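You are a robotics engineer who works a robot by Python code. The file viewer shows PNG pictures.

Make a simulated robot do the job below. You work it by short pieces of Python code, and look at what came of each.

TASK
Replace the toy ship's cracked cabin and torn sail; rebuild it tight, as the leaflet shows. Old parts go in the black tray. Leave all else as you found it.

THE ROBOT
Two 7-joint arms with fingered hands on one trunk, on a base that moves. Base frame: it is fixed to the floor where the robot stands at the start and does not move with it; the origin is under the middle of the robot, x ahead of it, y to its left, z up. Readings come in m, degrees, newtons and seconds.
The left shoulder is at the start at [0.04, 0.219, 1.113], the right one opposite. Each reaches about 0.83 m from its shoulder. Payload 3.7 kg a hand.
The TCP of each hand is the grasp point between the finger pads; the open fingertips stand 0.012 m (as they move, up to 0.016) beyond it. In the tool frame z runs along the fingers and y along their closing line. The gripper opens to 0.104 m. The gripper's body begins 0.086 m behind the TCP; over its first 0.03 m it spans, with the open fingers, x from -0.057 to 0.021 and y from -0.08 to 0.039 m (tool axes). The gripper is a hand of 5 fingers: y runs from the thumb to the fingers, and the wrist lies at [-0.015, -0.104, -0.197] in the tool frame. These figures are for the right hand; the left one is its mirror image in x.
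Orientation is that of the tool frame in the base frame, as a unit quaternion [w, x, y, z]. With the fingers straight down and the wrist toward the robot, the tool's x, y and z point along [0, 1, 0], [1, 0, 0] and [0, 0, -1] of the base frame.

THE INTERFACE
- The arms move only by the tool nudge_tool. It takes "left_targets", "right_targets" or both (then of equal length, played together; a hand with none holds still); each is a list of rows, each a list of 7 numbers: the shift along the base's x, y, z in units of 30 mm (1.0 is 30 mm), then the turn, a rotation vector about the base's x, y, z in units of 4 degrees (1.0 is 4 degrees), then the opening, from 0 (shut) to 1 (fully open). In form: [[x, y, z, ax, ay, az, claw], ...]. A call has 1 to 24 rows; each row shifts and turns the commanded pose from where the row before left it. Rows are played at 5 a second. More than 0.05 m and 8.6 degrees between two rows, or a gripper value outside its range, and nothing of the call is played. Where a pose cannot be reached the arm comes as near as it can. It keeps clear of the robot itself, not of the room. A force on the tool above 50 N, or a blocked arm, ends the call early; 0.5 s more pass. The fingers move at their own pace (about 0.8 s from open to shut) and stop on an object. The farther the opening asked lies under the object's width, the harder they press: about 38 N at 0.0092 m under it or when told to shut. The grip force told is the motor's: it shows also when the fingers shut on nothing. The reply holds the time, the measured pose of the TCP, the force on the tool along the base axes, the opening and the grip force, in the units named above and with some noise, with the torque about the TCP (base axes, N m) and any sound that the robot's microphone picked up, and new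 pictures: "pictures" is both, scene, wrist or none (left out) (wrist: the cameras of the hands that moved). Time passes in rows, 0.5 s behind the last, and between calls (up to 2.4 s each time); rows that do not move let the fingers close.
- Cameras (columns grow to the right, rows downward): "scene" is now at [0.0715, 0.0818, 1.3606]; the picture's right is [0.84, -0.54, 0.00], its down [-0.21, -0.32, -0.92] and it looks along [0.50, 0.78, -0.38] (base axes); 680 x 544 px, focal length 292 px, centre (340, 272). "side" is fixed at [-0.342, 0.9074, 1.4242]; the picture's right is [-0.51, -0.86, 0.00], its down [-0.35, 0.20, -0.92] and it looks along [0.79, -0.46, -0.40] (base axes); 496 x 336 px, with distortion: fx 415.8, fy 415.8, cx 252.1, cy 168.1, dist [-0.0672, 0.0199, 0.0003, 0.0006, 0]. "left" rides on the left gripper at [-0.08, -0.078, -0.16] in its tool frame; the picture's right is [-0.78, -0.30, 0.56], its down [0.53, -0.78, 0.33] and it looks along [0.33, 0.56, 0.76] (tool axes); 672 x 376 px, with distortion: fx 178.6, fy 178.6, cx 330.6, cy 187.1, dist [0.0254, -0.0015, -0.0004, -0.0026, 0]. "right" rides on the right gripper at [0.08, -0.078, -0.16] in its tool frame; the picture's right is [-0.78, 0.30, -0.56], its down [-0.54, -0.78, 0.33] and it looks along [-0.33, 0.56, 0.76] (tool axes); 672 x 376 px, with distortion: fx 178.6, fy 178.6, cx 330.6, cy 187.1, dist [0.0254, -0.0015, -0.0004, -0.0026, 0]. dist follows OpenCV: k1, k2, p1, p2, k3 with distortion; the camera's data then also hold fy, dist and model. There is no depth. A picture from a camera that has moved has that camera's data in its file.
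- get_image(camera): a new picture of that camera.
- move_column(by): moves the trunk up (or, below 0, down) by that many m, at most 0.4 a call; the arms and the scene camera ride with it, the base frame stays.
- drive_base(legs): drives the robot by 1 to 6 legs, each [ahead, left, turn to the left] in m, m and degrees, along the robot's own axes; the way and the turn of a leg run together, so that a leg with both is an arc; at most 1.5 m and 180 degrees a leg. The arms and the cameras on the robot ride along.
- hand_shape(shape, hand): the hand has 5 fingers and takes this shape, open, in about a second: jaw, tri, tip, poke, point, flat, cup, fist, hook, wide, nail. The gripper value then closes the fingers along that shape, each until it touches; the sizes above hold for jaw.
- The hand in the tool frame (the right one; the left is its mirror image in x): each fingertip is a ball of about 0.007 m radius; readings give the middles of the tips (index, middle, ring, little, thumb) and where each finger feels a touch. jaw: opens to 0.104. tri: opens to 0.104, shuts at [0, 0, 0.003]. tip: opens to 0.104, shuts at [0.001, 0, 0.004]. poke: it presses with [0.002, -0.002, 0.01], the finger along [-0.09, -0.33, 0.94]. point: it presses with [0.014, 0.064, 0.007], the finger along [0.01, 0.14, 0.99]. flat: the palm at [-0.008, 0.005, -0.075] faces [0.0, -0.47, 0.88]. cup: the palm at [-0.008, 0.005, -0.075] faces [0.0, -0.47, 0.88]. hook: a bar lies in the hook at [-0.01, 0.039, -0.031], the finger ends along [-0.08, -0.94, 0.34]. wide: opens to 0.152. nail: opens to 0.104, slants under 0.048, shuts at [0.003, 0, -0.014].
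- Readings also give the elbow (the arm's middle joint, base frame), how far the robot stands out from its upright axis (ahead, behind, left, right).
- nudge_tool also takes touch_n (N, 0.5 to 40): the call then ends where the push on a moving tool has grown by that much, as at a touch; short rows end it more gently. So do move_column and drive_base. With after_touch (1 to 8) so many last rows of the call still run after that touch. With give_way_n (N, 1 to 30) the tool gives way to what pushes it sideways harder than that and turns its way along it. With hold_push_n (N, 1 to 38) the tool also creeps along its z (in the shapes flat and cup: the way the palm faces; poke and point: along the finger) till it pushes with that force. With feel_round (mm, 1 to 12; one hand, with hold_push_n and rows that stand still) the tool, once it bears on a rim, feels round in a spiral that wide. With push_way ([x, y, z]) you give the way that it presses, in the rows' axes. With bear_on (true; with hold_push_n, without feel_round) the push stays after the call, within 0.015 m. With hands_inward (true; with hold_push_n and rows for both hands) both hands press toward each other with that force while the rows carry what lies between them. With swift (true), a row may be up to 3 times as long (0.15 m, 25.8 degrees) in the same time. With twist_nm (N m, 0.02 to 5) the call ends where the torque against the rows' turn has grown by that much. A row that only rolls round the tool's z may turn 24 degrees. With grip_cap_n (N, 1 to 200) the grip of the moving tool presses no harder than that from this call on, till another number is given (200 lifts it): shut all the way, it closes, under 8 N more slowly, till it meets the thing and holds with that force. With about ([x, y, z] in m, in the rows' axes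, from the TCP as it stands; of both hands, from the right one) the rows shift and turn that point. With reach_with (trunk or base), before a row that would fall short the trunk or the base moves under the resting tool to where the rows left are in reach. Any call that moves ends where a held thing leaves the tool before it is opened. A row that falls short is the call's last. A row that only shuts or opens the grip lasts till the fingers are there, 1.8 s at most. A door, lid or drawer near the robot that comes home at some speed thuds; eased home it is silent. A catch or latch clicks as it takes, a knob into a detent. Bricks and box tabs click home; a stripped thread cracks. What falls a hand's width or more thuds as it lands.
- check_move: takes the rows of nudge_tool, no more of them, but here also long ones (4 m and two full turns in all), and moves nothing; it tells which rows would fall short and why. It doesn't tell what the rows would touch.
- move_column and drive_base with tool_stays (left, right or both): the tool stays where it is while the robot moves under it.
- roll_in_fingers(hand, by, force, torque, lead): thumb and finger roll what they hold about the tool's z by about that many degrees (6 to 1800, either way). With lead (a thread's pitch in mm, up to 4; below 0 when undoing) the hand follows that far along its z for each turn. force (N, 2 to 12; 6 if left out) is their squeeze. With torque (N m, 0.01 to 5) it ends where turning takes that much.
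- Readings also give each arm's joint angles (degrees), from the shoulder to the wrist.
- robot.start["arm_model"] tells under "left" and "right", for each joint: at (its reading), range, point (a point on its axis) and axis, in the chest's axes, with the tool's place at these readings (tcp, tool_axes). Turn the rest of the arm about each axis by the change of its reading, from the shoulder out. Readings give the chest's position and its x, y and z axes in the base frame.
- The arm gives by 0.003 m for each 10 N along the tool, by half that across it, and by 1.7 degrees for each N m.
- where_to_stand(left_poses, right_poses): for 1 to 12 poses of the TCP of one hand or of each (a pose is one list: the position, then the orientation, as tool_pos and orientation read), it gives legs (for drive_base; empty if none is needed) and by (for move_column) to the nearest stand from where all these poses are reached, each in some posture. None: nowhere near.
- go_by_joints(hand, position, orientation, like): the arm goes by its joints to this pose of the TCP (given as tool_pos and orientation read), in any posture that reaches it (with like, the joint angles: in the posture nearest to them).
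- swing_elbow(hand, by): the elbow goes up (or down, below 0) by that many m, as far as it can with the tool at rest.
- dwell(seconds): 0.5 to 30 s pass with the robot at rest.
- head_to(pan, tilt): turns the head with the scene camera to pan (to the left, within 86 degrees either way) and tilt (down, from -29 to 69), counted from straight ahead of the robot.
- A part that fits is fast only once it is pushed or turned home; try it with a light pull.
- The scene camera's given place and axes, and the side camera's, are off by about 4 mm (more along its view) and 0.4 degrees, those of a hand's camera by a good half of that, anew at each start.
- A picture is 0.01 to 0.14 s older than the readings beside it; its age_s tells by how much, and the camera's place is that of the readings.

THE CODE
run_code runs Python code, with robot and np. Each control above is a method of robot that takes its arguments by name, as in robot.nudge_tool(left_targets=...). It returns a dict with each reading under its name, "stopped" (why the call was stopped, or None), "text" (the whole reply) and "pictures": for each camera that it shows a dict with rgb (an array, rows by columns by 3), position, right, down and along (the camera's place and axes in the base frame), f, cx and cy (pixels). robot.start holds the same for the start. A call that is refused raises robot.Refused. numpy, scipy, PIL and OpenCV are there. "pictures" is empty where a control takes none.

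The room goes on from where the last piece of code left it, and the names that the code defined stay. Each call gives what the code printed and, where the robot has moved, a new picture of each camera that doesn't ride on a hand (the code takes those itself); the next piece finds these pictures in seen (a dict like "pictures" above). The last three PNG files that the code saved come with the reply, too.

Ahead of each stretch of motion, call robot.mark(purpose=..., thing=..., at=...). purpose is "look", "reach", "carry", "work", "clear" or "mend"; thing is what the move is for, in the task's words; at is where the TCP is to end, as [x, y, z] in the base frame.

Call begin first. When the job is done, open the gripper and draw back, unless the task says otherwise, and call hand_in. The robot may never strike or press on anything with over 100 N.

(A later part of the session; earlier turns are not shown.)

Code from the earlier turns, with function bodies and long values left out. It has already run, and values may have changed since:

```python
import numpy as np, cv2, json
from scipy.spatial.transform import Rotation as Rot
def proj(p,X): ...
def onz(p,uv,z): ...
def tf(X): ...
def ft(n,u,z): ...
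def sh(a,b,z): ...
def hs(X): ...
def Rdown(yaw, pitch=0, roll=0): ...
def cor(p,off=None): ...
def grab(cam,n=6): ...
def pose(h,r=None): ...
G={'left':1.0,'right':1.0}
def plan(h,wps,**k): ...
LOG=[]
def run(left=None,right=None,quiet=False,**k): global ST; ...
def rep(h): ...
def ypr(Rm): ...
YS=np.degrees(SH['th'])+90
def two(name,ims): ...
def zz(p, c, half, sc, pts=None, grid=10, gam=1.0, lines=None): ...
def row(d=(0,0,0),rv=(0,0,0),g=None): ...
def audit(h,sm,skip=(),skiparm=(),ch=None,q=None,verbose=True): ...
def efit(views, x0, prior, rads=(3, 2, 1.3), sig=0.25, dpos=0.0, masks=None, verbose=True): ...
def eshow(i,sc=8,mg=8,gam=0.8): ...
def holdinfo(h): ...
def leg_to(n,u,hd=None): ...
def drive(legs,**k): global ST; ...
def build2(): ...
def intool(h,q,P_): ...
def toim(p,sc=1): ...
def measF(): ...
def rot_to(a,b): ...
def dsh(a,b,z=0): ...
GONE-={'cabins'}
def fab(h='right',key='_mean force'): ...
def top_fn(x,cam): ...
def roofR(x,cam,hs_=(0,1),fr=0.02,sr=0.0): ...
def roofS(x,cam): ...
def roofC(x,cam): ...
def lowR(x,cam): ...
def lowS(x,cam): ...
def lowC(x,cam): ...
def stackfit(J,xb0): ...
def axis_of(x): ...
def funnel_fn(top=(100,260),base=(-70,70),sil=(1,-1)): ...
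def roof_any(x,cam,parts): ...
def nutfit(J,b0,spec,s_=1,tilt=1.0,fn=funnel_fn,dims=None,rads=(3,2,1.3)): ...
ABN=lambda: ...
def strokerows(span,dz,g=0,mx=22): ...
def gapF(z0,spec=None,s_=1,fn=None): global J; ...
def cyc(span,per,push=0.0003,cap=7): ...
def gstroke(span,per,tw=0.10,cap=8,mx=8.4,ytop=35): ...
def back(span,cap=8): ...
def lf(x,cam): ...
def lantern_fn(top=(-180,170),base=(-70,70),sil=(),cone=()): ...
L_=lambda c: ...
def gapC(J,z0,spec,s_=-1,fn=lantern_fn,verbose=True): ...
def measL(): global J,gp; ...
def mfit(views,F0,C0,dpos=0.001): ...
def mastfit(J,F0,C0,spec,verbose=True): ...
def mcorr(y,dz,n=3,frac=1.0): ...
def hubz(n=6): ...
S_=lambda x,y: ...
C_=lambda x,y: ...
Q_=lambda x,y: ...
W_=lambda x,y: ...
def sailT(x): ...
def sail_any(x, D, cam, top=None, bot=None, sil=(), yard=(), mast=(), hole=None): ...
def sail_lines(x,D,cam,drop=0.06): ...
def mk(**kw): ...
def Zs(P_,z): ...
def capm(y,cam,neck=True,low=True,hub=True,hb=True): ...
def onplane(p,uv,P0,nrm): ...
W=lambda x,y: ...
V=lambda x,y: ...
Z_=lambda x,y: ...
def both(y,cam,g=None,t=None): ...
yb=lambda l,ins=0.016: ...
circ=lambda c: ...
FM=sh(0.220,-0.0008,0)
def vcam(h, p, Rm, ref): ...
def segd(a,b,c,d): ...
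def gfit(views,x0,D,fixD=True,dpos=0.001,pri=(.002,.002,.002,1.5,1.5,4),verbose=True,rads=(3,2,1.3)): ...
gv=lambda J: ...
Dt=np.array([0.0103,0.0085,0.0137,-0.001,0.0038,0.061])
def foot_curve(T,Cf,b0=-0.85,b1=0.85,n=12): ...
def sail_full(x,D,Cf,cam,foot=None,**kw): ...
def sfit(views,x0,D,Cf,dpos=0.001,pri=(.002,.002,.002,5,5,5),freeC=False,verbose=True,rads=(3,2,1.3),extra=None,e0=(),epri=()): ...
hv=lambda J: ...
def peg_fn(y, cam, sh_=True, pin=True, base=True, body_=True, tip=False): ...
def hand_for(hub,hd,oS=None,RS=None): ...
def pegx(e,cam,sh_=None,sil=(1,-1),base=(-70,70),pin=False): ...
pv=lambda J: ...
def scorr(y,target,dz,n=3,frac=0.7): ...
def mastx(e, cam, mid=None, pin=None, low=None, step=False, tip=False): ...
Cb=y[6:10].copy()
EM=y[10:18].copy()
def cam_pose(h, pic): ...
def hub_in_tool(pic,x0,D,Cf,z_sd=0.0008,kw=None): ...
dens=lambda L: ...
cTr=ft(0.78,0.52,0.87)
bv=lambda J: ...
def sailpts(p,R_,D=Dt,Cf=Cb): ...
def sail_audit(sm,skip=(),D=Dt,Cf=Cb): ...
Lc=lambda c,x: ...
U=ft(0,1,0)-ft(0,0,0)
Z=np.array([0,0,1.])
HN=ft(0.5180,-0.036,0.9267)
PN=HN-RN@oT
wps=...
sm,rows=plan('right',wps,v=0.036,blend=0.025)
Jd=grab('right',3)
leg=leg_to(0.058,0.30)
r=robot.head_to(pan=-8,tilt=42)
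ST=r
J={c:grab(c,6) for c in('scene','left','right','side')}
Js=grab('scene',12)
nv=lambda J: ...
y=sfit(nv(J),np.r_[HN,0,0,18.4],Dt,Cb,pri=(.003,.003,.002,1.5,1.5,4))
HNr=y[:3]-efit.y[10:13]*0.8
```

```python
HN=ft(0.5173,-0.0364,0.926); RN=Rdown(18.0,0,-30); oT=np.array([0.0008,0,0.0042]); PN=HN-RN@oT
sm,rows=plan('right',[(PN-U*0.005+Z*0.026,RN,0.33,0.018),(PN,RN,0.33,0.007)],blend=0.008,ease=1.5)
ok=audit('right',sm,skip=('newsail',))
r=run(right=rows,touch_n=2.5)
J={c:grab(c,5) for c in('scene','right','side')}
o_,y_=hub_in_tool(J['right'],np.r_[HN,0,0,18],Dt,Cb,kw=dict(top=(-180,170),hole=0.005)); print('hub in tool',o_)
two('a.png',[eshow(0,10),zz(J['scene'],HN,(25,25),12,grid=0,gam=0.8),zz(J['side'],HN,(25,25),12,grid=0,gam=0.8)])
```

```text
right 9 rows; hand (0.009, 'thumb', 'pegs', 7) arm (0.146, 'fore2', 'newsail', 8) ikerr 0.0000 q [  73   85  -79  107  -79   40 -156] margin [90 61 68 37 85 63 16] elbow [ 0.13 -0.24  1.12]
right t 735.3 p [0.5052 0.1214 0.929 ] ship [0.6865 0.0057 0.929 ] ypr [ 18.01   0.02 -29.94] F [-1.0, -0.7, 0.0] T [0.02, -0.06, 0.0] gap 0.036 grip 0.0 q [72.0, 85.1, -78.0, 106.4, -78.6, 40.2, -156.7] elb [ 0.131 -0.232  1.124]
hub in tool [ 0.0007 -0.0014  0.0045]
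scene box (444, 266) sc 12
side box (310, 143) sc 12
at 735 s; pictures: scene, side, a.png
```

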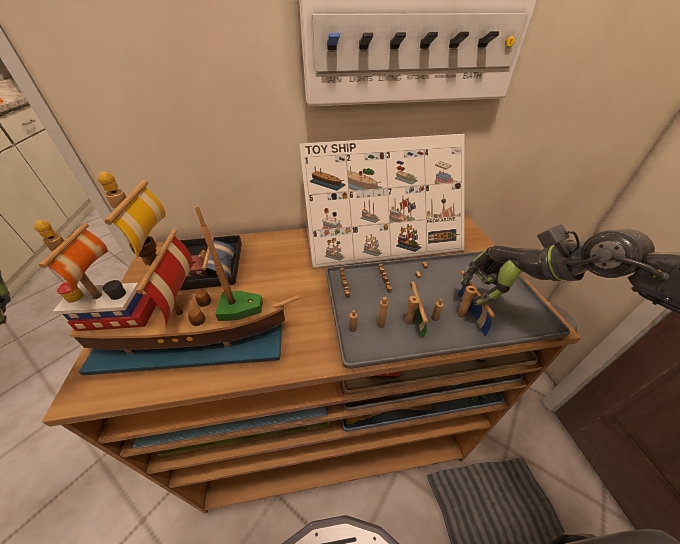

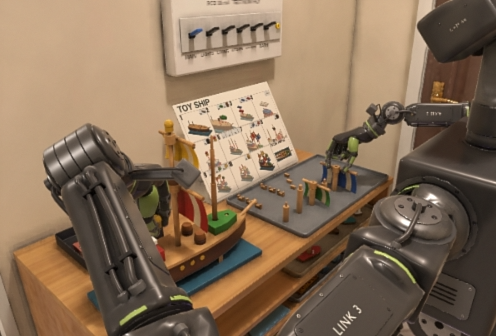

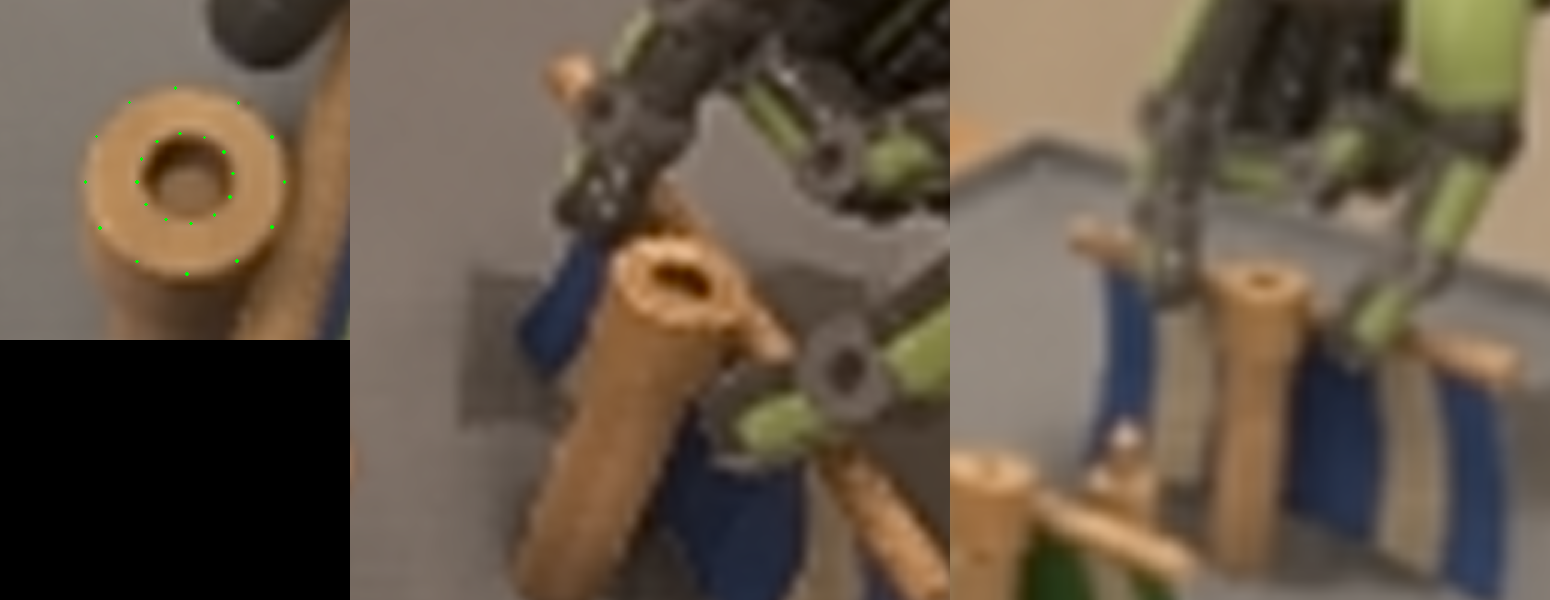

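```python
pr,Rr=pose('right'); d=o_-np.array([0.0008,0.0003,0.0042]); print(d)
run(right=[row(Rr@d,g=0.3),row(g=0),row(g=0),row(g=0),row(g=0)],grip_cap_n=9); holdinfo('right')
t=ST.get('right_touch')
if t and t[0] and t[4]:
    robot.mark(purpose='carry',thing='new sail',at=[float(v) for v in Zs(FM,1.05)])
    r=run(right=[row((0,0,z),g=0) for z in(0.002,0.004,0.005,0.005,0.005,0.005)],touch_n=3); holdinfo('right')
J={c:grab(c,5) for c in('scene','right','side')}
pr,Rr=pose('right')
nv2=lambda J:[(J['right'],dict(top=(-180,170),hole=0.005,yard=[(-0.058,-0.04,1),(-0.058,-0.04,-1),(0.012,0.035,1)])),
 (J['scene'],dict(top=(-170,10),hole=0.005,sil=(-1,),bot=(-70,20),yard=[(-0.058,-0.035,1),(-0.058,-0.035,-1)],foot=(-0.85,-0.1,8))),
 (J['side'],dict(top=(-170,170),bot=(-70,40),yard=[(-0.058,-0.035,1),(-0.058,-0.035,-1),(0.04,0.058,1),(0.04,0.058,-1)],foot=(-0.85,-0.1,8)))]
y=sfit(nv2(J),np.r_[pr+Rr@np.array([0.001,0.0005,0.0045]),0,0,18],Dt,Cb); two('b.png',[eshow(i,7) for i in range(3)])
oS=intool('right',efit.cams[0],y[:3]); RS_=Rr.T@sailT(y)[1]; print(oS)
```

```text
[-0.0001 -0.0017  0.0003]
right t 737.5 p [0.5036 0.1215 0.9284] ship [0.686  0.0041 0.9284] ypr [ 18.01   0.02 -29.94] F [0.2, -0.3, -0.8] T [0.01, -0.01, -0.03] gap 0.0165 grip 5.0 q [71.9, 85.2, -78.0, 106.6, -78.6, 40.0, -156.7] elb [ 0.131 -0.232  1.124]
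  tips [[0.0013, 0.0147, 0.0044], [-0.0095, -0.0032, -0.0563], [0.0001, -0.0171, 0.0032]] touch [[0.0024, 0.0105, 0.0042], None, None, None, [0.001, -0.011, 0.0038]] meanF [0.63, -0.34, 0.19]
right t 739.2 p [0.5033 0.121  0.9543] ship [0.6864 0.0037 0.9543] ypr [ 17.99   0.08 -29.85] F [-0.8, 0.4, 0.1] T [-0.01, 0.01, 0.03] gap 0.0167 grip 3.7 q [74.0, 85.8, -75.5, 107.1, -78.1, 44.2, -155.3] elb [ 0.129 -0.235  1.124]
  tips [[0.0013, 0.0147, 0.0044], [-0.0084, -0.003, -0.0551], [0.0008, -0.0166, 0.0034]] touch [[0.0021, 0.0097, 0.0046], None, None, None, [0.0019, -0.0111, 0.0035]] meanF None
fit: ['right 34/45 med 0.10', 'scene 51/60 med 0.19', 'side 35/58 med 0.25']
hub [683.    3.9 950.9] lean a,b 3.0 1.3 hd 20.6 sd [0.8 0.6 0.8] [0.2 0.3 0.1] C [ 19.3 -68.8  60.5   7.5]
[ 0.0011 -0.0001  0.006 ]
at 739 s; pictures: scene, side, b.png
```

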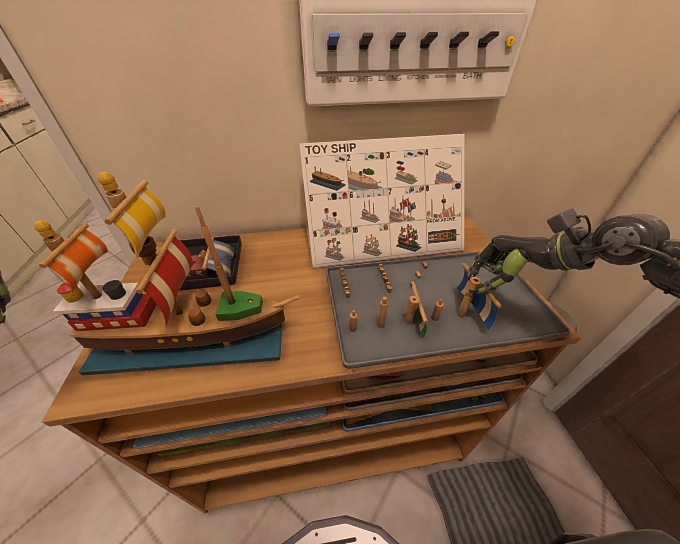

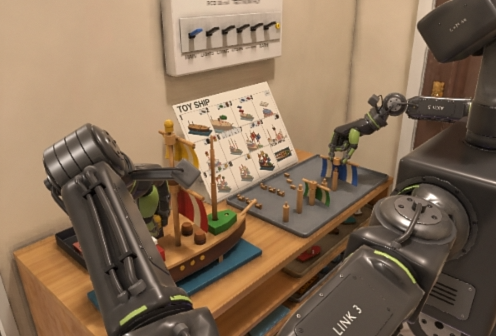

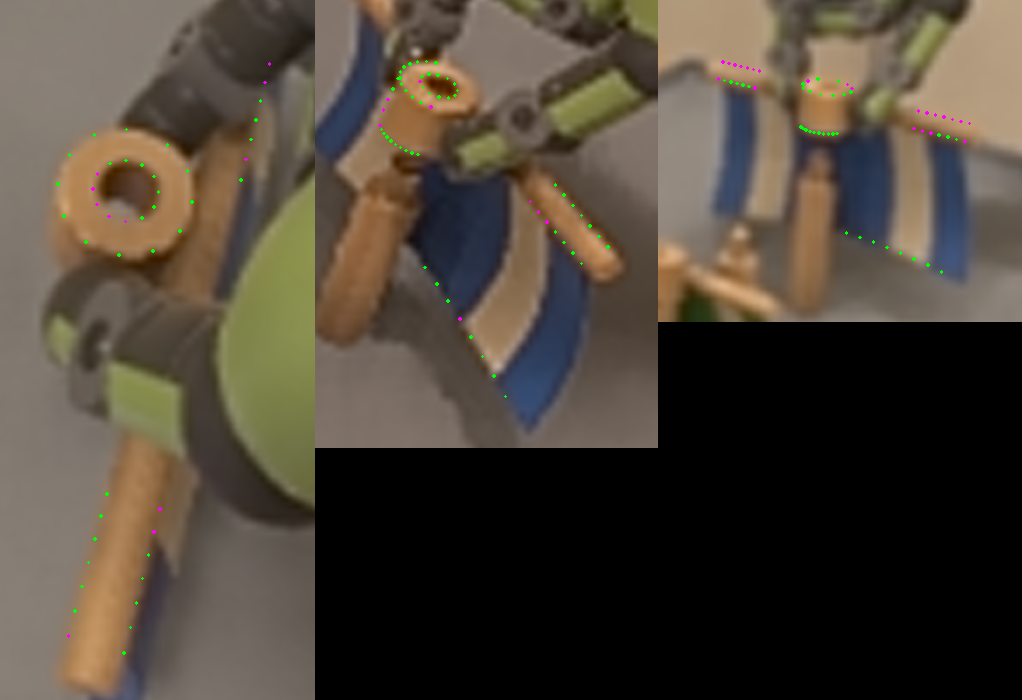

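```python
ax=sailT(y)[1][:,2]; Rtrue=Rot.from_rotvec(Rot.from_matrix(rot_to(ax,Z)).as_rotvec()*0.3).as_matrix()@sailT(y)[1]; RS_=Rr.T@Rtrue
GONE.add('newsail'); OB=build2()
MT=Zs(FM,1.1435)
PM1,RM1=hand_for(MT+[0,0,0.0085+0.010],YS); print(ypr(RM1))
wps=[(pr+Z*0.04,Rr,0,0.025),(ft(0.522,0.04,1.07),None,0),(PM1+dsh(0.10,0,0.008),RM1,0),(PM1+dsh(0.025,0,0.008),RM1,0,0.025),(PM1,RM1,0,0.012)]
sm,rows=plan('right',wps,v=0.033,blend=0.025); ok=audit('right',sm[1:]); print(ok,sail_audit(sm[2:]),len(rows))
if ok:
    r=run(right=rows,grip_cap_n=12); holdinfo('right')
    J={c:grab(c,6) for c in('scene','left','right','side')}; J77=J
    cM=sh(0.222,0,1.135)
    two('a.png',[zz(J['scene'],cM,(40,45),8,grid=0,gam=0.8),zz(J['right'],cM,(45,45),8,grid=0,gam=0.8)])
    two('c.png',[zz(J['left'],cM,(45,45),8,grid=0,gam=0.8),zz(J['side'],cM,(40,45),8,grid=0,gam=0.8)])
```

```text
Traceback (most recent call last):
  File "code272", line 3, in <module>
    GONE.add('newsail'); OB=build2()
                            ~~~~~~^^
  File "code56", line 6, in build2
    O={k:v for k,v in build().items() if k not in GONE}; O.update(EXTRA); return O
                      ~~~~~^^
  File "code60", line 4, in build
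    O=_build()
  File "code9", line 23, in build
    O['mizzen']=np.vstack([seg(sh(0,0,0.98),sh(0,0,1.13),0.006),seg(sh(0,0,1.118),sh(0,0,1.129),0.008),sailpts(0,1.097,0.05,0.048,0.014)])
                                                                                                       ~~~~~~~^^^^^^^^^^^^^^^^^^^^^^^^^^
TypeError: sailpts() takes from 2 to 4 positional arguments but 5 were given
at 739 s; pictures: none, as the robot has not moved
```

```python
OB.pop('newsail',None); OB['peg5']=np.array([list(ft(0.5173,-0.0364,z))+[0.008] for z in np.arange(0.86,0.93,0.01)])
MT=Zs(FM,1.1435)
PM1,RM1=hand_for(MT+[0,0,0.0085+0.010],YS); print(ypr(RM1))
wps=[(pr+Z*0.04,Rr,0,0.025),(ft(0.522,0.04,1.07),None,0),(PM1+dsh(0.10,0,0.008),RM1,0),(PM1+dsh(0.025,0,0.008),RM1,0,0.025),(PM1,RM1,0,0.012)]
sm,rows=plan('right',wps,v=0.033,blend=0.025); ok=audit('right',sm[1:]); print(ok,sail_audit(sm[2:]),len(rows))
if ok:
    r=run(right=rows,grip_cap_n=12); holdinfo('right')
    J={c:grab(c,6) for c in('scene','left','right','side')}; J77=J
    cM=sh(0.222,0,1.135)
    two('a.png',[zz(J['scene'],cM,(40,45),8,grid=0,gam=0.8),zz(J['right'],cM,(45,45),8,grid=0,gam=0.8)])
    two('c.png',[zz(J['left'],cM,(45,45),8,grid=0,gam=0.8),zz(J['side'],cM,(40,45),8,grid=0,gam=0.8)])
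```

```text
[ 11.36   0.83 -27.66]
right 21 rows; hand (0.007, 'middle', 'foremast', 20) arm (0.19, 'fore2', 'foremast', 20) ikerr 0.0000 q [ 110    7  -75   89 -109   83  -81] margin [60 30 72 28 55 31 18] elbow [0.39 0.05 1.24]
True (-0.002, 'pegs', 0) 22
right t 744.6 p [0.3881 0.5695 1.1664] ship [0.2234 0.0002 1.1664] ypr [ 11.26   1.12 -27.84] F [-0.5, 0.1, 0.2] T [0.0, -0.02, -0.03] gap 0.0164 grip 5.6 q [110.0, 8.4, -75.6, 90.2, -109.1, 82.4, -80.9] elb [0.385 0.051 1.249]
  tips [[0.0013, 0.0147, 0.0044], [-0.0089, -0.0021, -0.057], [0.0003, -0.0167, 0.0027]] touch [[0.0018, 0.0104, 0.0051], None, None, None, [0.0016, -0.0124, 0.0034]] meanF None
scene box (162, 166) sc 8
right box (276, 186) sc 8
left box (269, 42) sc 8
side box (172, 94) sc 8
at 745 s; pictures: scene, side, a.png, c.png
```

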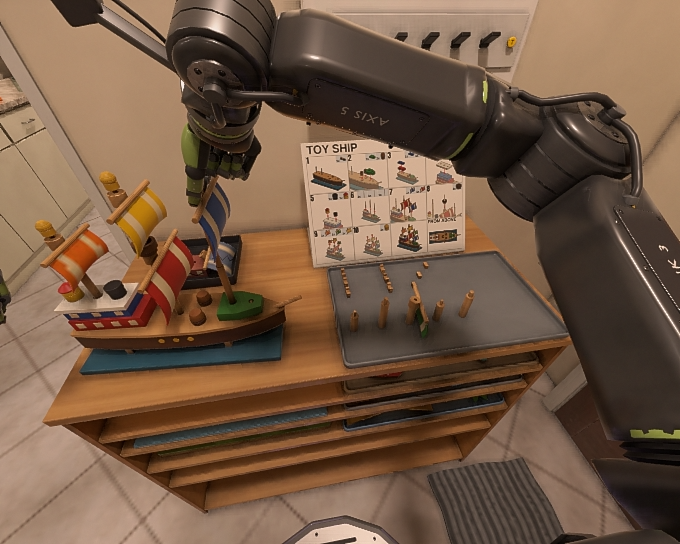

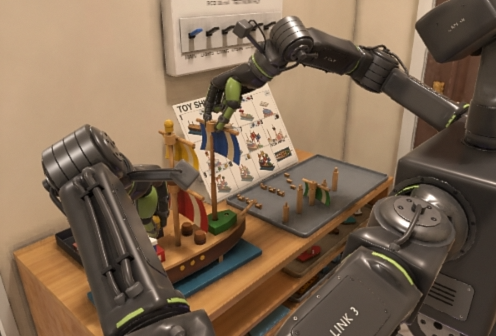

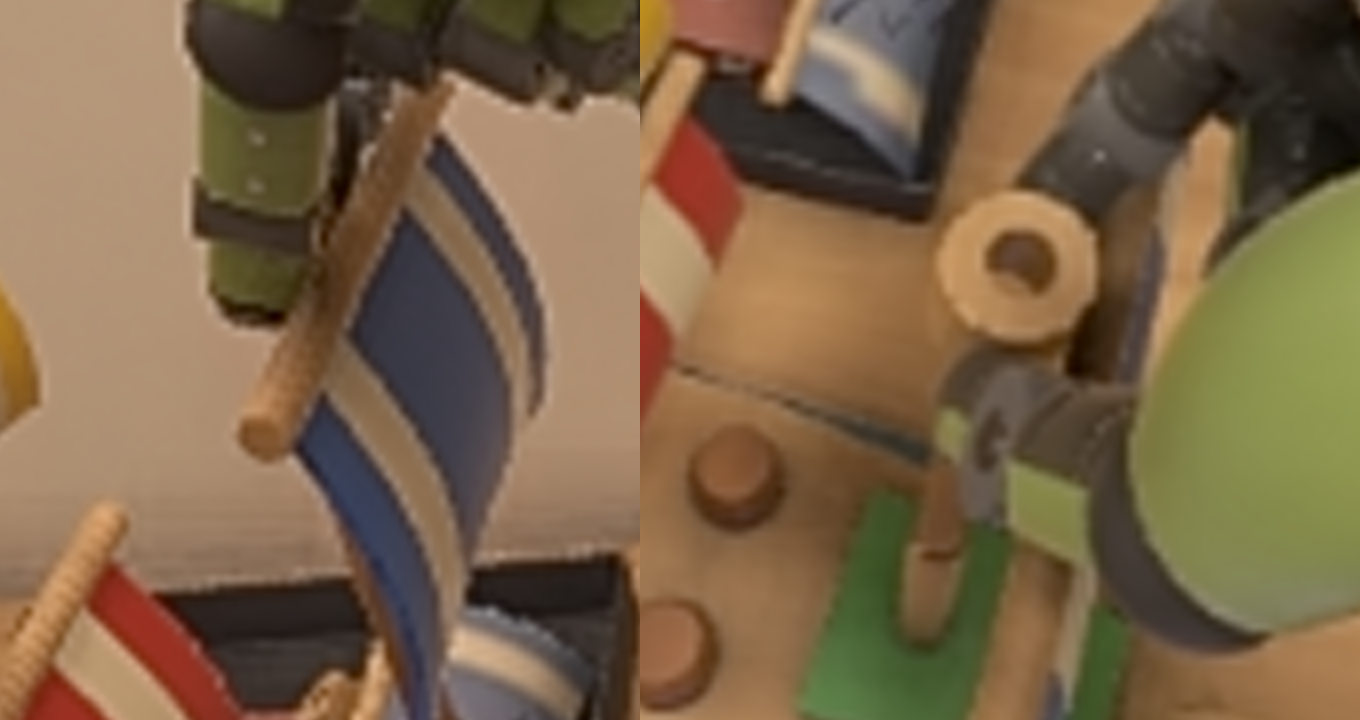

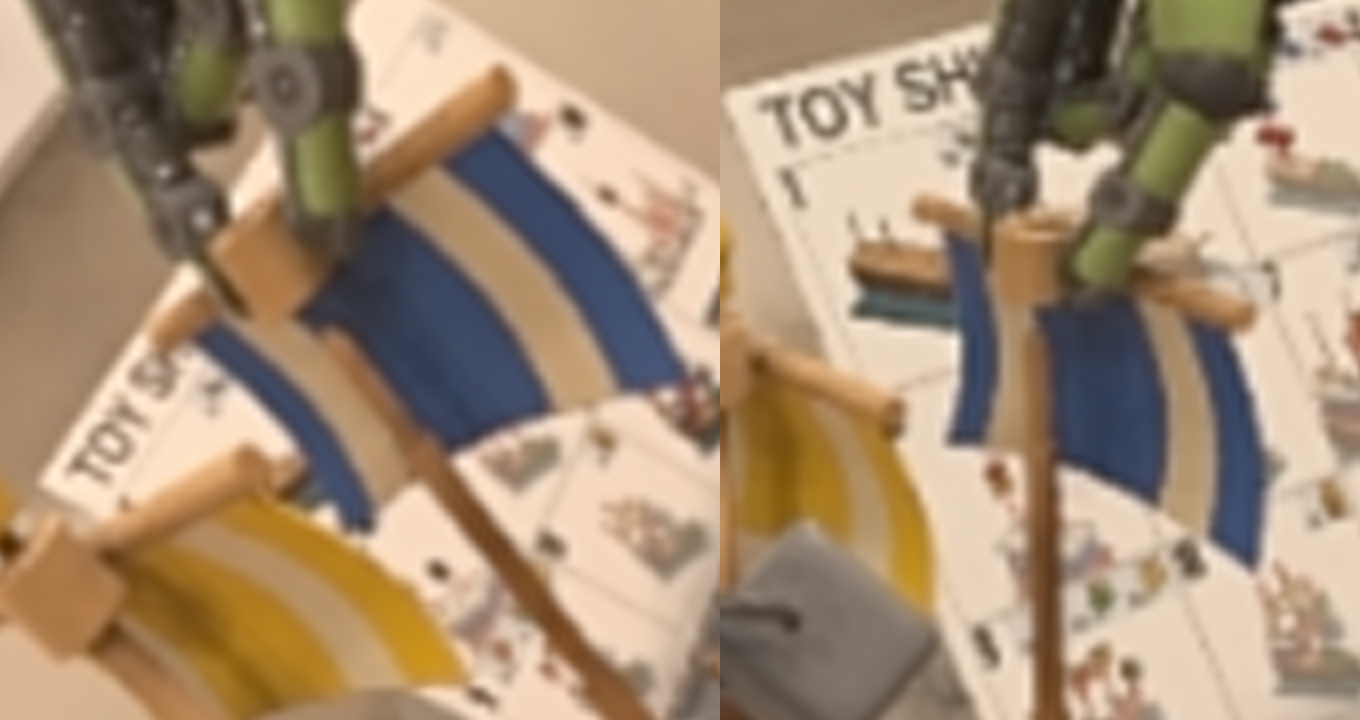

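```python
import inspect
pR,RR=pose('right'); hub0=pR+RR@oS; print(hs(hub0), ypr(RR))
MTp=np.array([EM[0],EM[1],1.1435])
print(hs(MTp), hs(MT) if np.ndim(MT) else MT)
two('a.png',[zz(J['left'],hub0-[0,0,0.02],(60,45),6,gam=0.8), zz(J['right'],hub0-[0,0,0.02],(80,60),4.5,gam=0.8)])
two('b.png',[zz(J['side'],hub0-[0,0,0.02],(45,45),7,gam=0.8), zz(J['scene'],hub0-[0,0,0.02],(45,45),7,gam=0.8)])
two('c.png',[toim(J['scene']), toim(J['left'])])
```

```text
[0.2196 0.0004 1.1616] [ 11.26   1.12 -27.84]
[ 0.2197 -0.0012  1.1435] [ 0.22   -0.0008  1.1435]
left box (251, 40) sc 6
right box (240, 168) sc 4.5
side box (166, 91) sc 7
scene box (154, 162) sc 7
at 745 s; pictures: a.png, b.png, c.png
```

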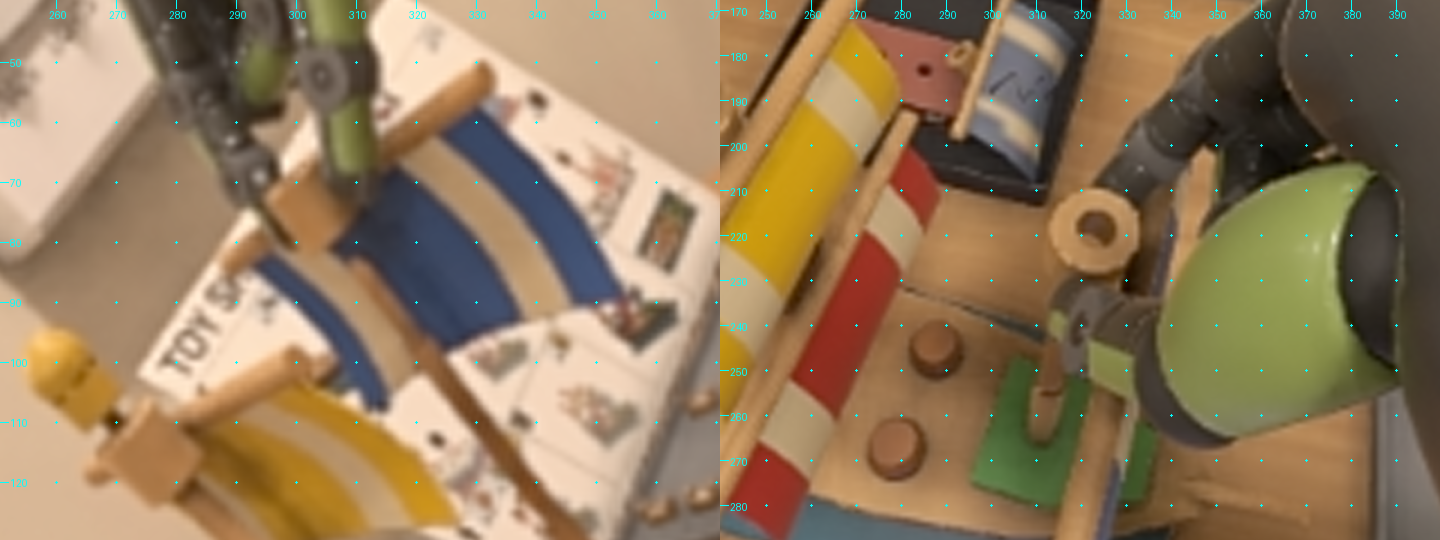

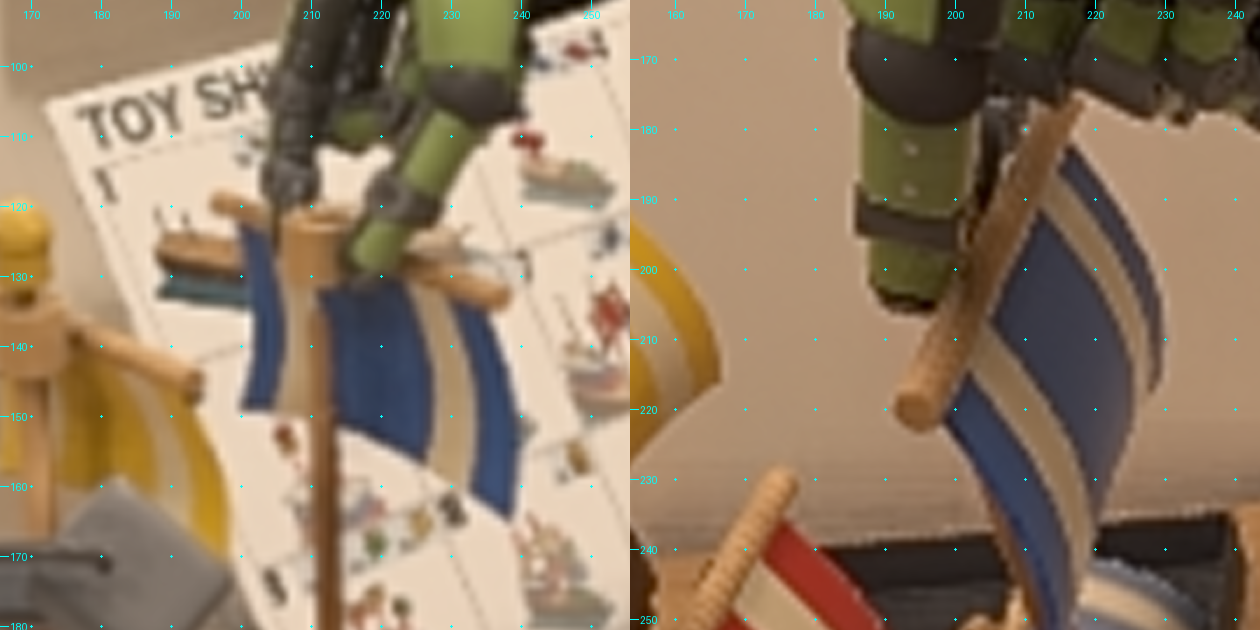

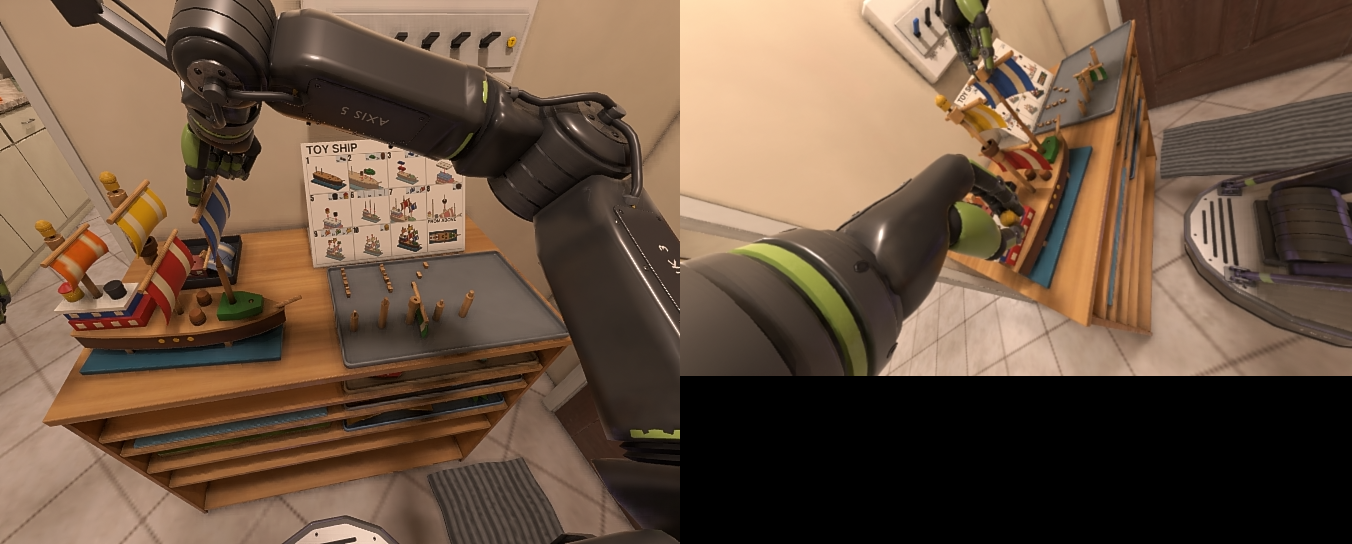

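```python
def x_from_hand():
    pR,RR=pose('right'); hub=pR+RR@oS; Rs=RR@RS_
    ax=Rs[:,2]; rv=np.degrees(Rot.from_matrix(rot_to(np.array([0,0,1.]),ax)).as_rotvec())
    R1=Rot.from_rotvec(np.radians(rv)).as_matrix().T@Rs
    hd=np.degrees(np.arctan2(R1[1,1],R1[0,1]))
    return np.r_[hub,rv[0],rv[1],hd]
x0=x_from_hand(); print(x0)
vw=[(J['right'],dict(top=(-180,170),hole=0.005,yard=[(-0.058,-0.04,1),(-0.058,-0.04,-1)])),
 (J['scene'],dict(yard=[(-0.058,-0.02,1),(-0.058,-0.02,-1),(0.02,0.05,1),(0.02,0.05,-1)])),
 (J['left'],dict(bot=(-70,50),yard=[(-0.058,-0.028,1),(-0.058,-0.028,-1)],foot=(-0.85,-0.1,8),ex=dict(mid=(1.065,1.11),pin=(1.12,1.14),tip=True))),
 (J['side'],dict(bot=(-70,20),top=(-80,20),yard=[(-0.058,-0.03,1),(-0.058,-0.03,-1),(0.035,0.058,1),(0.035,0.058,-1)],foot=(-0.85,-0.1,8),ex=dict(mid=(1.05,1.09),pin=(1.12,1.14),tip=True)))]
y=sfit(vw,x0,Dt,Cb,extra=mastx,e0=EM,epri=[.001,.001,.003,.003,.0002,.0002,.001,.001])
e=y[10:]; top=np.array([e[0]+e[2]*0.0435,e[1]+e[3]*0.0435,e[7]]); T_,R_=sailT(y); B=T_(0,0,-0.0085)
print('mast top',hs(top)*1000,'hub bottom',hs(B)*1000, e)
two('a.png',[eshow(0),eshow(1)]); two('b.png',[eshow(2),eshow(3)])
```

```text
[ 0.3874  0.5732  1.1616  0.2378 -0.2537 13.8695]
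fit: ['right 36/38 med 0.22', 'scene 18/28 med 0.39', 'left 56/61 med 0.13', 'side 71/87 med 0.19']
hub [ 220.3    1.7 1162.2] lean a,b 3.0 -1.1 hd 15.1 sd [0.8 0.5 0.5] [0.2 0.2 0.1] C [ 19.3 -68.8  60.5   7.5]
mast top [ 219.1369   -0.2715 1144.9512] hub bottom [ 219.8325    1.8482 1153.7482] [ 0.3866  0.5736 -0.0003 -0.0032  0.0043  0.0029  1.1166  1.145 ]
at 745 s; pictures: a.png, b.png
```

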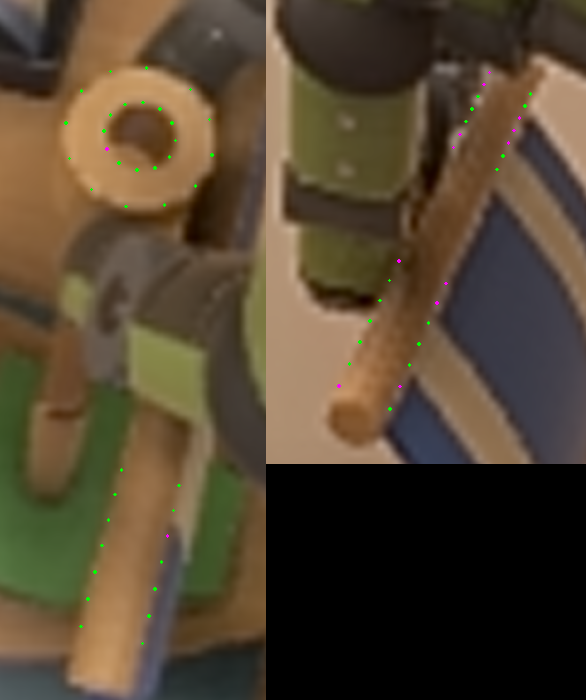

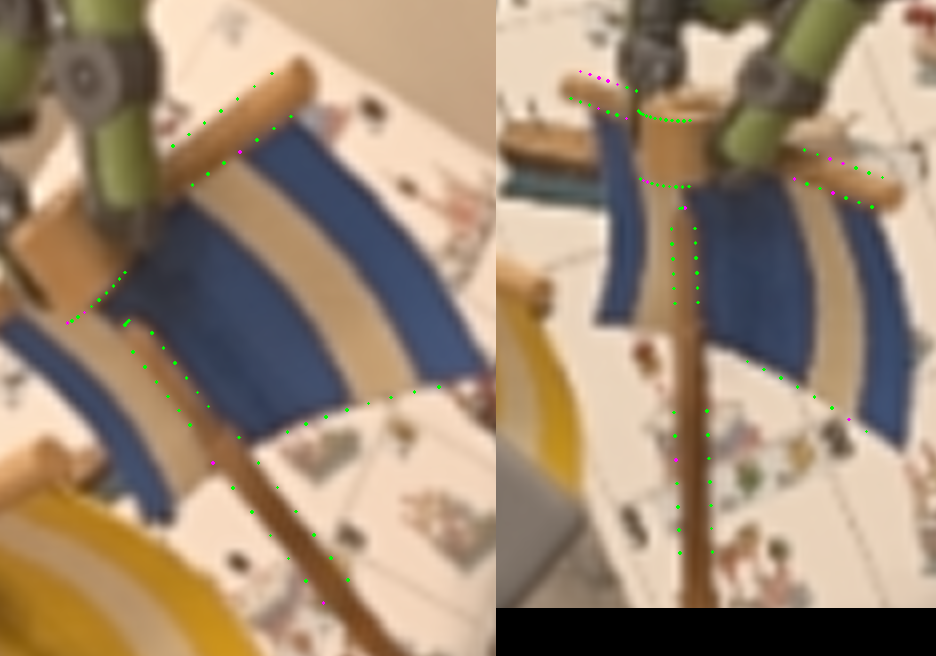

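```python
def sdown(y,target,dz1,dz2,frac=0.5,dhd=0.0,n1=2,step=0.005):
    pr,Rr=pose('right'); T_,R_=sailT(y); B=T_(0,0,-0.0085)
    rv=np.degrees(Rot.from_matrix(rot_to(R_[:,2],np.array([0,0,1.]))).as_rotvec())*frac+np.array([0,0,dhd])
    d=np.array(target)-B; d[2]=dz1
    n2=int(np.ceil(abs(dz2)/step)) if dz2 else 0
    return [row(d/n1,rv/n1,0)]*n1+([row((0,0,dz2/n2),(0,0,0),0)]*n2 if n2 else []),[float(v) for v in Rr@oS+[0,0,-0.0085]]
rows,ab=sdown(y,top,-0.004,-0.022,frac=0.55,dhd=-1.0)
print(np.round(rows,3),ab)
pR,RR=pose('right')
robot.mark(purpose='carry',thing='new blue sail onto the fore mast',at=[float(v) for v in pR+[0,0,-0.117]])
r=run(right=rows,about=ab,touch_n=2.0)
holdinfo('right')
J={c:grab(c) for c in('scene','left','right','side')}; J78=J
pR,RR=pose('right'); hub0=pR+RR@oS; print(hs(hub0))
two('a.png',[zz(J['left'],hub0-[0,0,0.01],(45,40),7,gam=0.8), zz(J['right'],hub0,(35,35),9,gam=0.8)])
two('b.png',[zz(J['side'],hub0-[0,0,0.02],(45,45),7,gam=0.8), zz(J['scene'],hub0-[0,0,0.02],(45,45),7,gam=0.8)])
```

```text
[[-0.037  0.003 -0.067 -0.22   0.025 -0.125  0.   ]
 [-0.037  0.003 -0.067 -0.22   0.025 -0.125  0.   ]
 [ 0.     0.    -0.147  0.     0.     0.     0.   ]
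 [ 0.     0.    -0.147  0.     0.     0.     0.   ]
 [ 0.     0.    -0.147  0.     0.     0.     0.   ]
 [ 0.     0.    -0.147  0.     0.     0.     0.   ]
 [ 0.     0.    -0.147  0.     0.     0.     0.   ]] [-0.0007259104682672561, 0.0036836829829406457, -0.013311569990942743]
right t 746.4 p [0.3853 0.5701 1.1398] ship [ 0.2221 -0.0024  1.1398] ypr [ 10.47   0.41 -25.88] F [0.0, -0.3, 0.7] T [0.02, -0.01, -0.03] gap 0.0166 grip 5.3 q [108.6, 7.8, -77.8, 91.8, -110.4, 82.8, -78.5] elb [0.391 0.053 1.236]
  tips [[0.0013, 0.0147, 0.0044], [-0.0089, -0.0021, -0.057], [0.0011, -0.0164, 0.0033]] touch [[0.0027, 0.0104, 0.0048], None, None, None, [0.0017, -0.0121, 0.004]] meanF None
[ 0.2185 -0.0022  1.1349]
left box (273, 52) sc 7
right box (287, 188) sc 9
side box (167, 104) sc 7
scene box (158, 179) sc 7
at 746 s; pictures: scene, side, a.png, b.png
```

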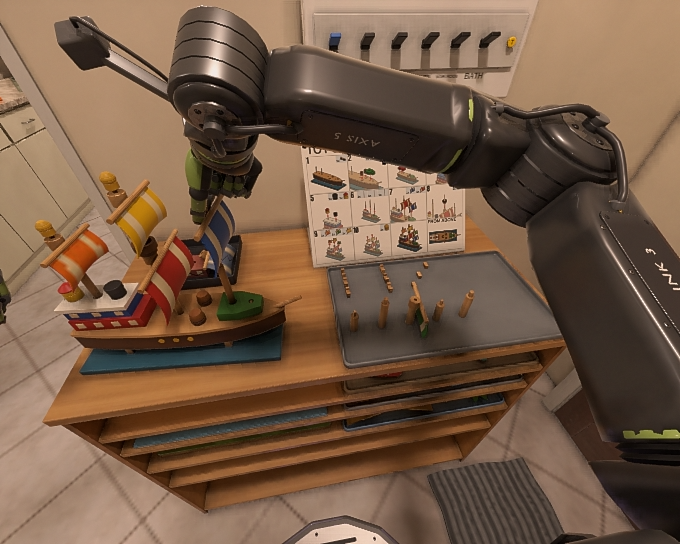

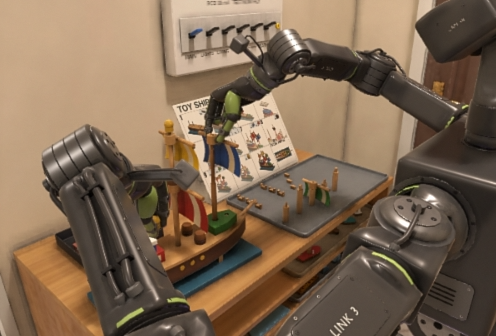

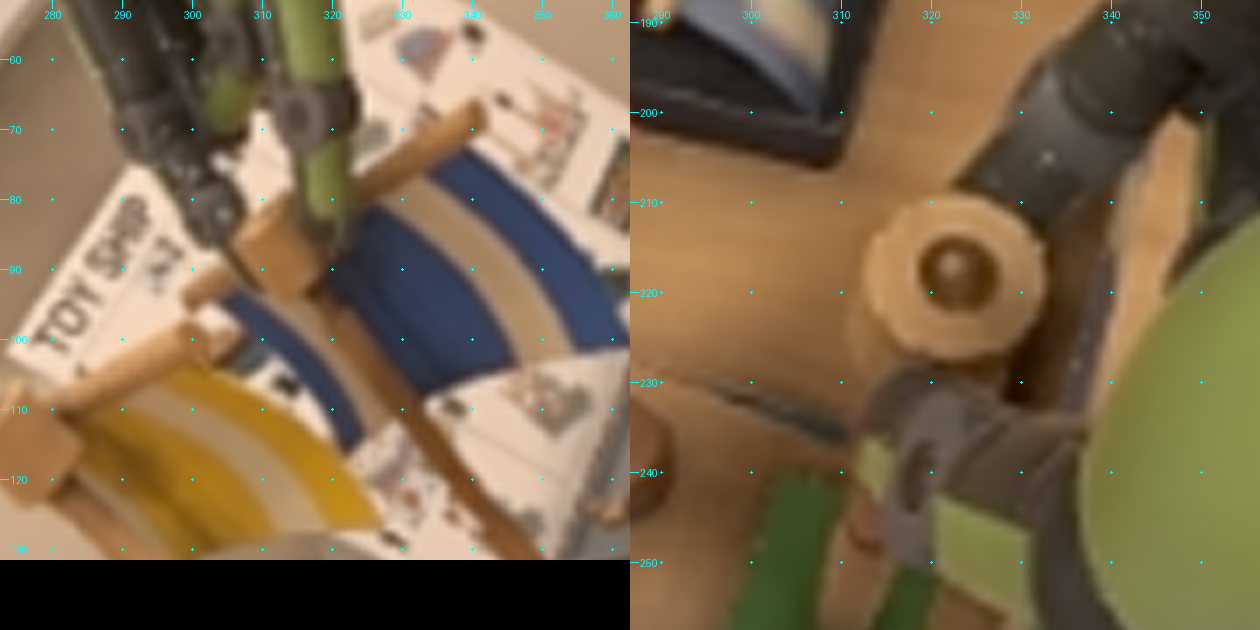

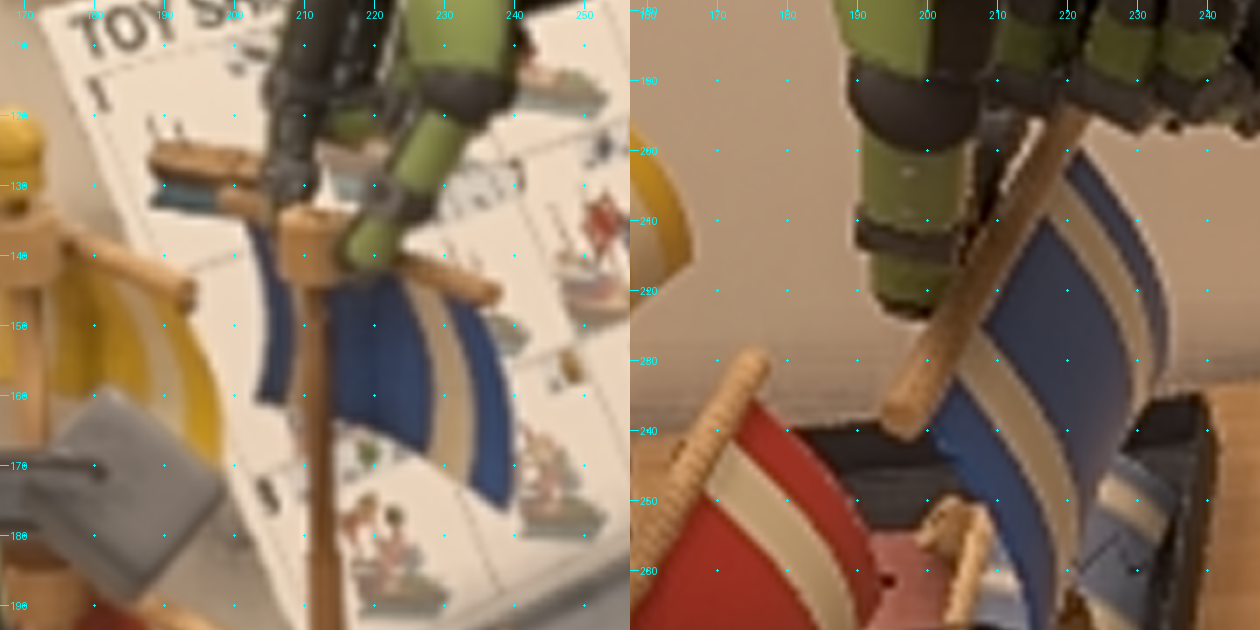

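```python
x0=x_from_hand()
yh=sfit([(J['right'],dict(top=(-180,170),hole=0.005))],x0,Dt,Cb,dpos=0,pri=(.002,.002,.0003,.3,.3,.1))
q=cor(J['right']); ct=sailT(yh)[0](0,0,0.0085); print(proj(q,ct), hs(ct))
for z in (1.142,1.1435,1.145): print(z,hs(onz(q,(322.55,216.8),z))*1000-hs(ct)*1000)
two('a.png',[zz(J['right'],ct,(12,12),28,gam=0.7,grid=2,pts=[ct]),zz(J['right'],ct,(12,12),28,gam=0.45,grid=0)])
vw=[(J['right'],dict(top=(-180,170),hole=0.005,yard=[(-0.058,-0.04,1),(-0.058,-0.04,-1)])),
 (J['scene'],dict(yard=[(-0.058,-0.02,1),(-0.058,-0.02,-1),(0.02,0.05,1),(0.02,0.05,-1)])),
 (J['left'],dict(bot=(-70,50),yard=[(-0.058,-0.028,1),(-0.058,-0.028,-1)],foot=(-0.85,-0.1,8),ex=dict(mid=(1.065,1.11)))),
 (J['side'],dict(bot=(-70,20),top=(-80,20),yard=[(-0.058,-0.03,1),(-0.058,-0.03,-1)],foot=(-0.85,-0.1,8),ex=dict(mid=(1.05,1.11))))]
y=sfit(vw,x0,Dt,Cb,extra=mastx,e0=EM,epri=[.001,.001,.003,.003,.0002,.0002,.001,.001])
e=y[10:]; top=np.array([e[0]+e[2]*0.0435,e[1]+e[3]*0.0435,e[7]]); T_,R_=sailT(y); B=T_(0,0,-0.0085)
print('mast top',hs(top)*1000,'hub bottom',hs(B)*1000, e)
print(ypr(pose('right')[1]))
```

```text
fit: ['right 24/24 med 0.11']
hub [ 218.    -0.2 1134.9] lean a,b -1.8 0.5 hd 13.1 sd [0.2 0.1 0.3] [0.3 0.3 0.1] C [ 19.3 -68.8  60.5   7.5]
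[322.8512 217.992 ] [ 0.2177 -0.0001  1.1434]
1.142 [-0.6487  1.836  -1.4048]
1.1435 [-0.658   1.1601  0.0952]
1.145 [-0.6672  0.4842  1.5952]
right box (310, 205) sc 28
right box (310, 205) sc 28
fit: ['right 38/38 med 0.20', 'scene 15/28 med 0.44', 'left 38/46 med 0.15', 'side 49/58 med 0.12']
hub [ 219.    -1.3 1137.1] lean a,b 2.4 -0.4 hd 12.1 sd [0.8 0.5 0.6] [0.2 0.2 0.1] C [ 19.3 -68.8  60.5   7.5]
mast top [ 218.6627   -0.3063 1143.4739] hub bottom [ 218.6037   -1.2474 1128.6018] [ 0.3865  0.5742 -0.0015 -0.0054  0.0043  0.003   1.1166  1.1435]
[ 10.47   0.41 -25.88]
at 746 s; pictures: a.png
```

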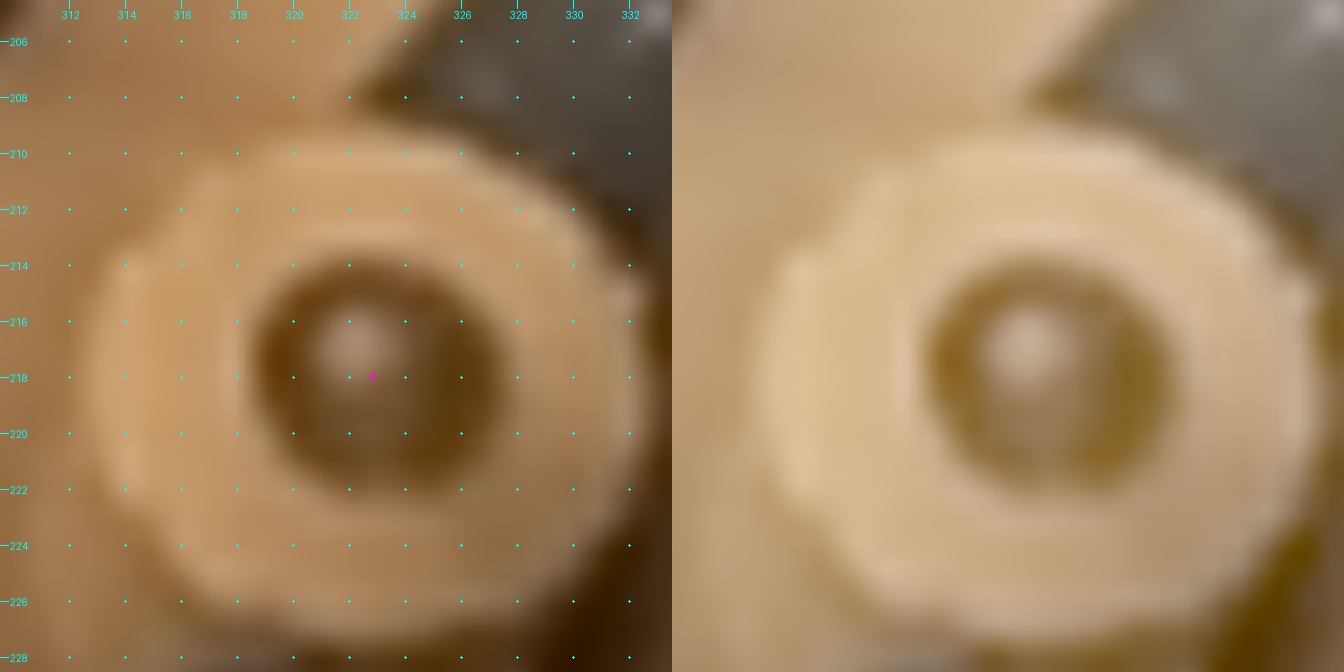

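```python
pR,RR=pose('right')
pe=pR+dsh(-0.0003,0.001,-0.091)
for z in (1.06,1.08,1.1,1.12,1.1435):
    print(z, np.round(RR.T@(np.r_[FM[:2],z]-pe)*1000,1))
sm,rows=plan('right',[(pe,RR,0)],v=0.05)
audit('right',sm,skip=('foremast',))
print(ST['right_fingertips'])
print(sail_audit(sm,skip=('foremast',)))
```

```text
1.06 [ 6.5  0.5 -9.3]
1.08 [ 15.3   0.7 -27.3]
1.1 [ 24.    0.8 -45.3]
1.12 [ 32.7   1.  -63.3]
1.1435 [ 43.    1.1 -84.4]
right 5 rows; hand (0.056, 'index', 'main', 0) arm (0.113, 'fore2', 'foremast', 4) ikerr 0.0000 q [ 100    9  -85   98 -120   78  -71] margin [62 30 62 46 44 33 94] elbow [0.4  0.05 1.19]
[[0.0013, 0.0147, 0.0044], [-0.0089, -0.0021, -0.057], [-0.0253, -0.0049, -0.0648], [-0.0376, -0.0059, -0.0702], [0.0011, -0.0164, 0.0033]]
(0.022, 'hull', 4)
at 746 s; pictures: none, as the robot has not moved
```

```python
pR,RR=pose('right')
ab=[float(v) for v in RR@oS]
rows=[row(dsh(-0.0003,0.0009,-0.003),(0,0,1.3),0)]+[row(dsh(0,0.00002,-0.0048),(0,0,0),0)]*19
r=run(right=rows,about=ab,touch_n=2.0)
holdinfo('right')
J={c:grab(c) for c in('scene','left','right','side')}; J79=J
pR,RR=pose('right'); hub0=pR+RR@oS; print(hs(hub0))
two('a.png',[zz(J['left'],hub0-[0,0,0.0],(55,50),6,gam=0.8), zz(J['right'],hub0,(55,50),6,gam=0.8)])
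two('b.png',[zz(J['side'],hub0-[0,0,0.0],(45,45),7,gam=0.8), zz(J['scene'],hub0-[0,0,0.0],(45,45),7,gam=0.8)])
```

```text
right t 751.2 p [0.3872 0.57   1.0497] ship [ 0.2227 -0.0006  1.0497] ypr [ 11.68   0.28 -26.01] F [-0.2, -0.6, 0.0] T [0.0, -0.01, 0.04] gap 0.0165 grip 6.6 q [100.2, 9.8, -84.6, 98.9, -119.8, 77.0, -72.9] elb [0.402 0.044 1.192]
  STOPPED: stopped in row 20 (right hand): the force on the tool changed by as much as was asked; the commanded pose now lies on the row's line, as far along as the tool got
  extra {'stopped in row 20 (right hand)': "the force on the tool changed by as much as was asked; the commanded pose now lies on the row's line, as far along as the tool got"}
  tips [[0.0006, 0.0131, 0.0048], [-0.0075, -0.0022, -0.058], [-0.0005, -0.0162, 0.0028]] touch [[0.0012, 0.0106, 0.0039], None, None, None, [0.0011, -0.0115, 0.0043]] meanF None
[ 0.2191 -0.0005  1.0448]
left box (287, 73) sc 6
right box (267, 170) sc 6
side box (168, 134) sc 7
scene box (173, 216) sc 7
at 751 s; pictures: scene, side, a.png, b.png
```

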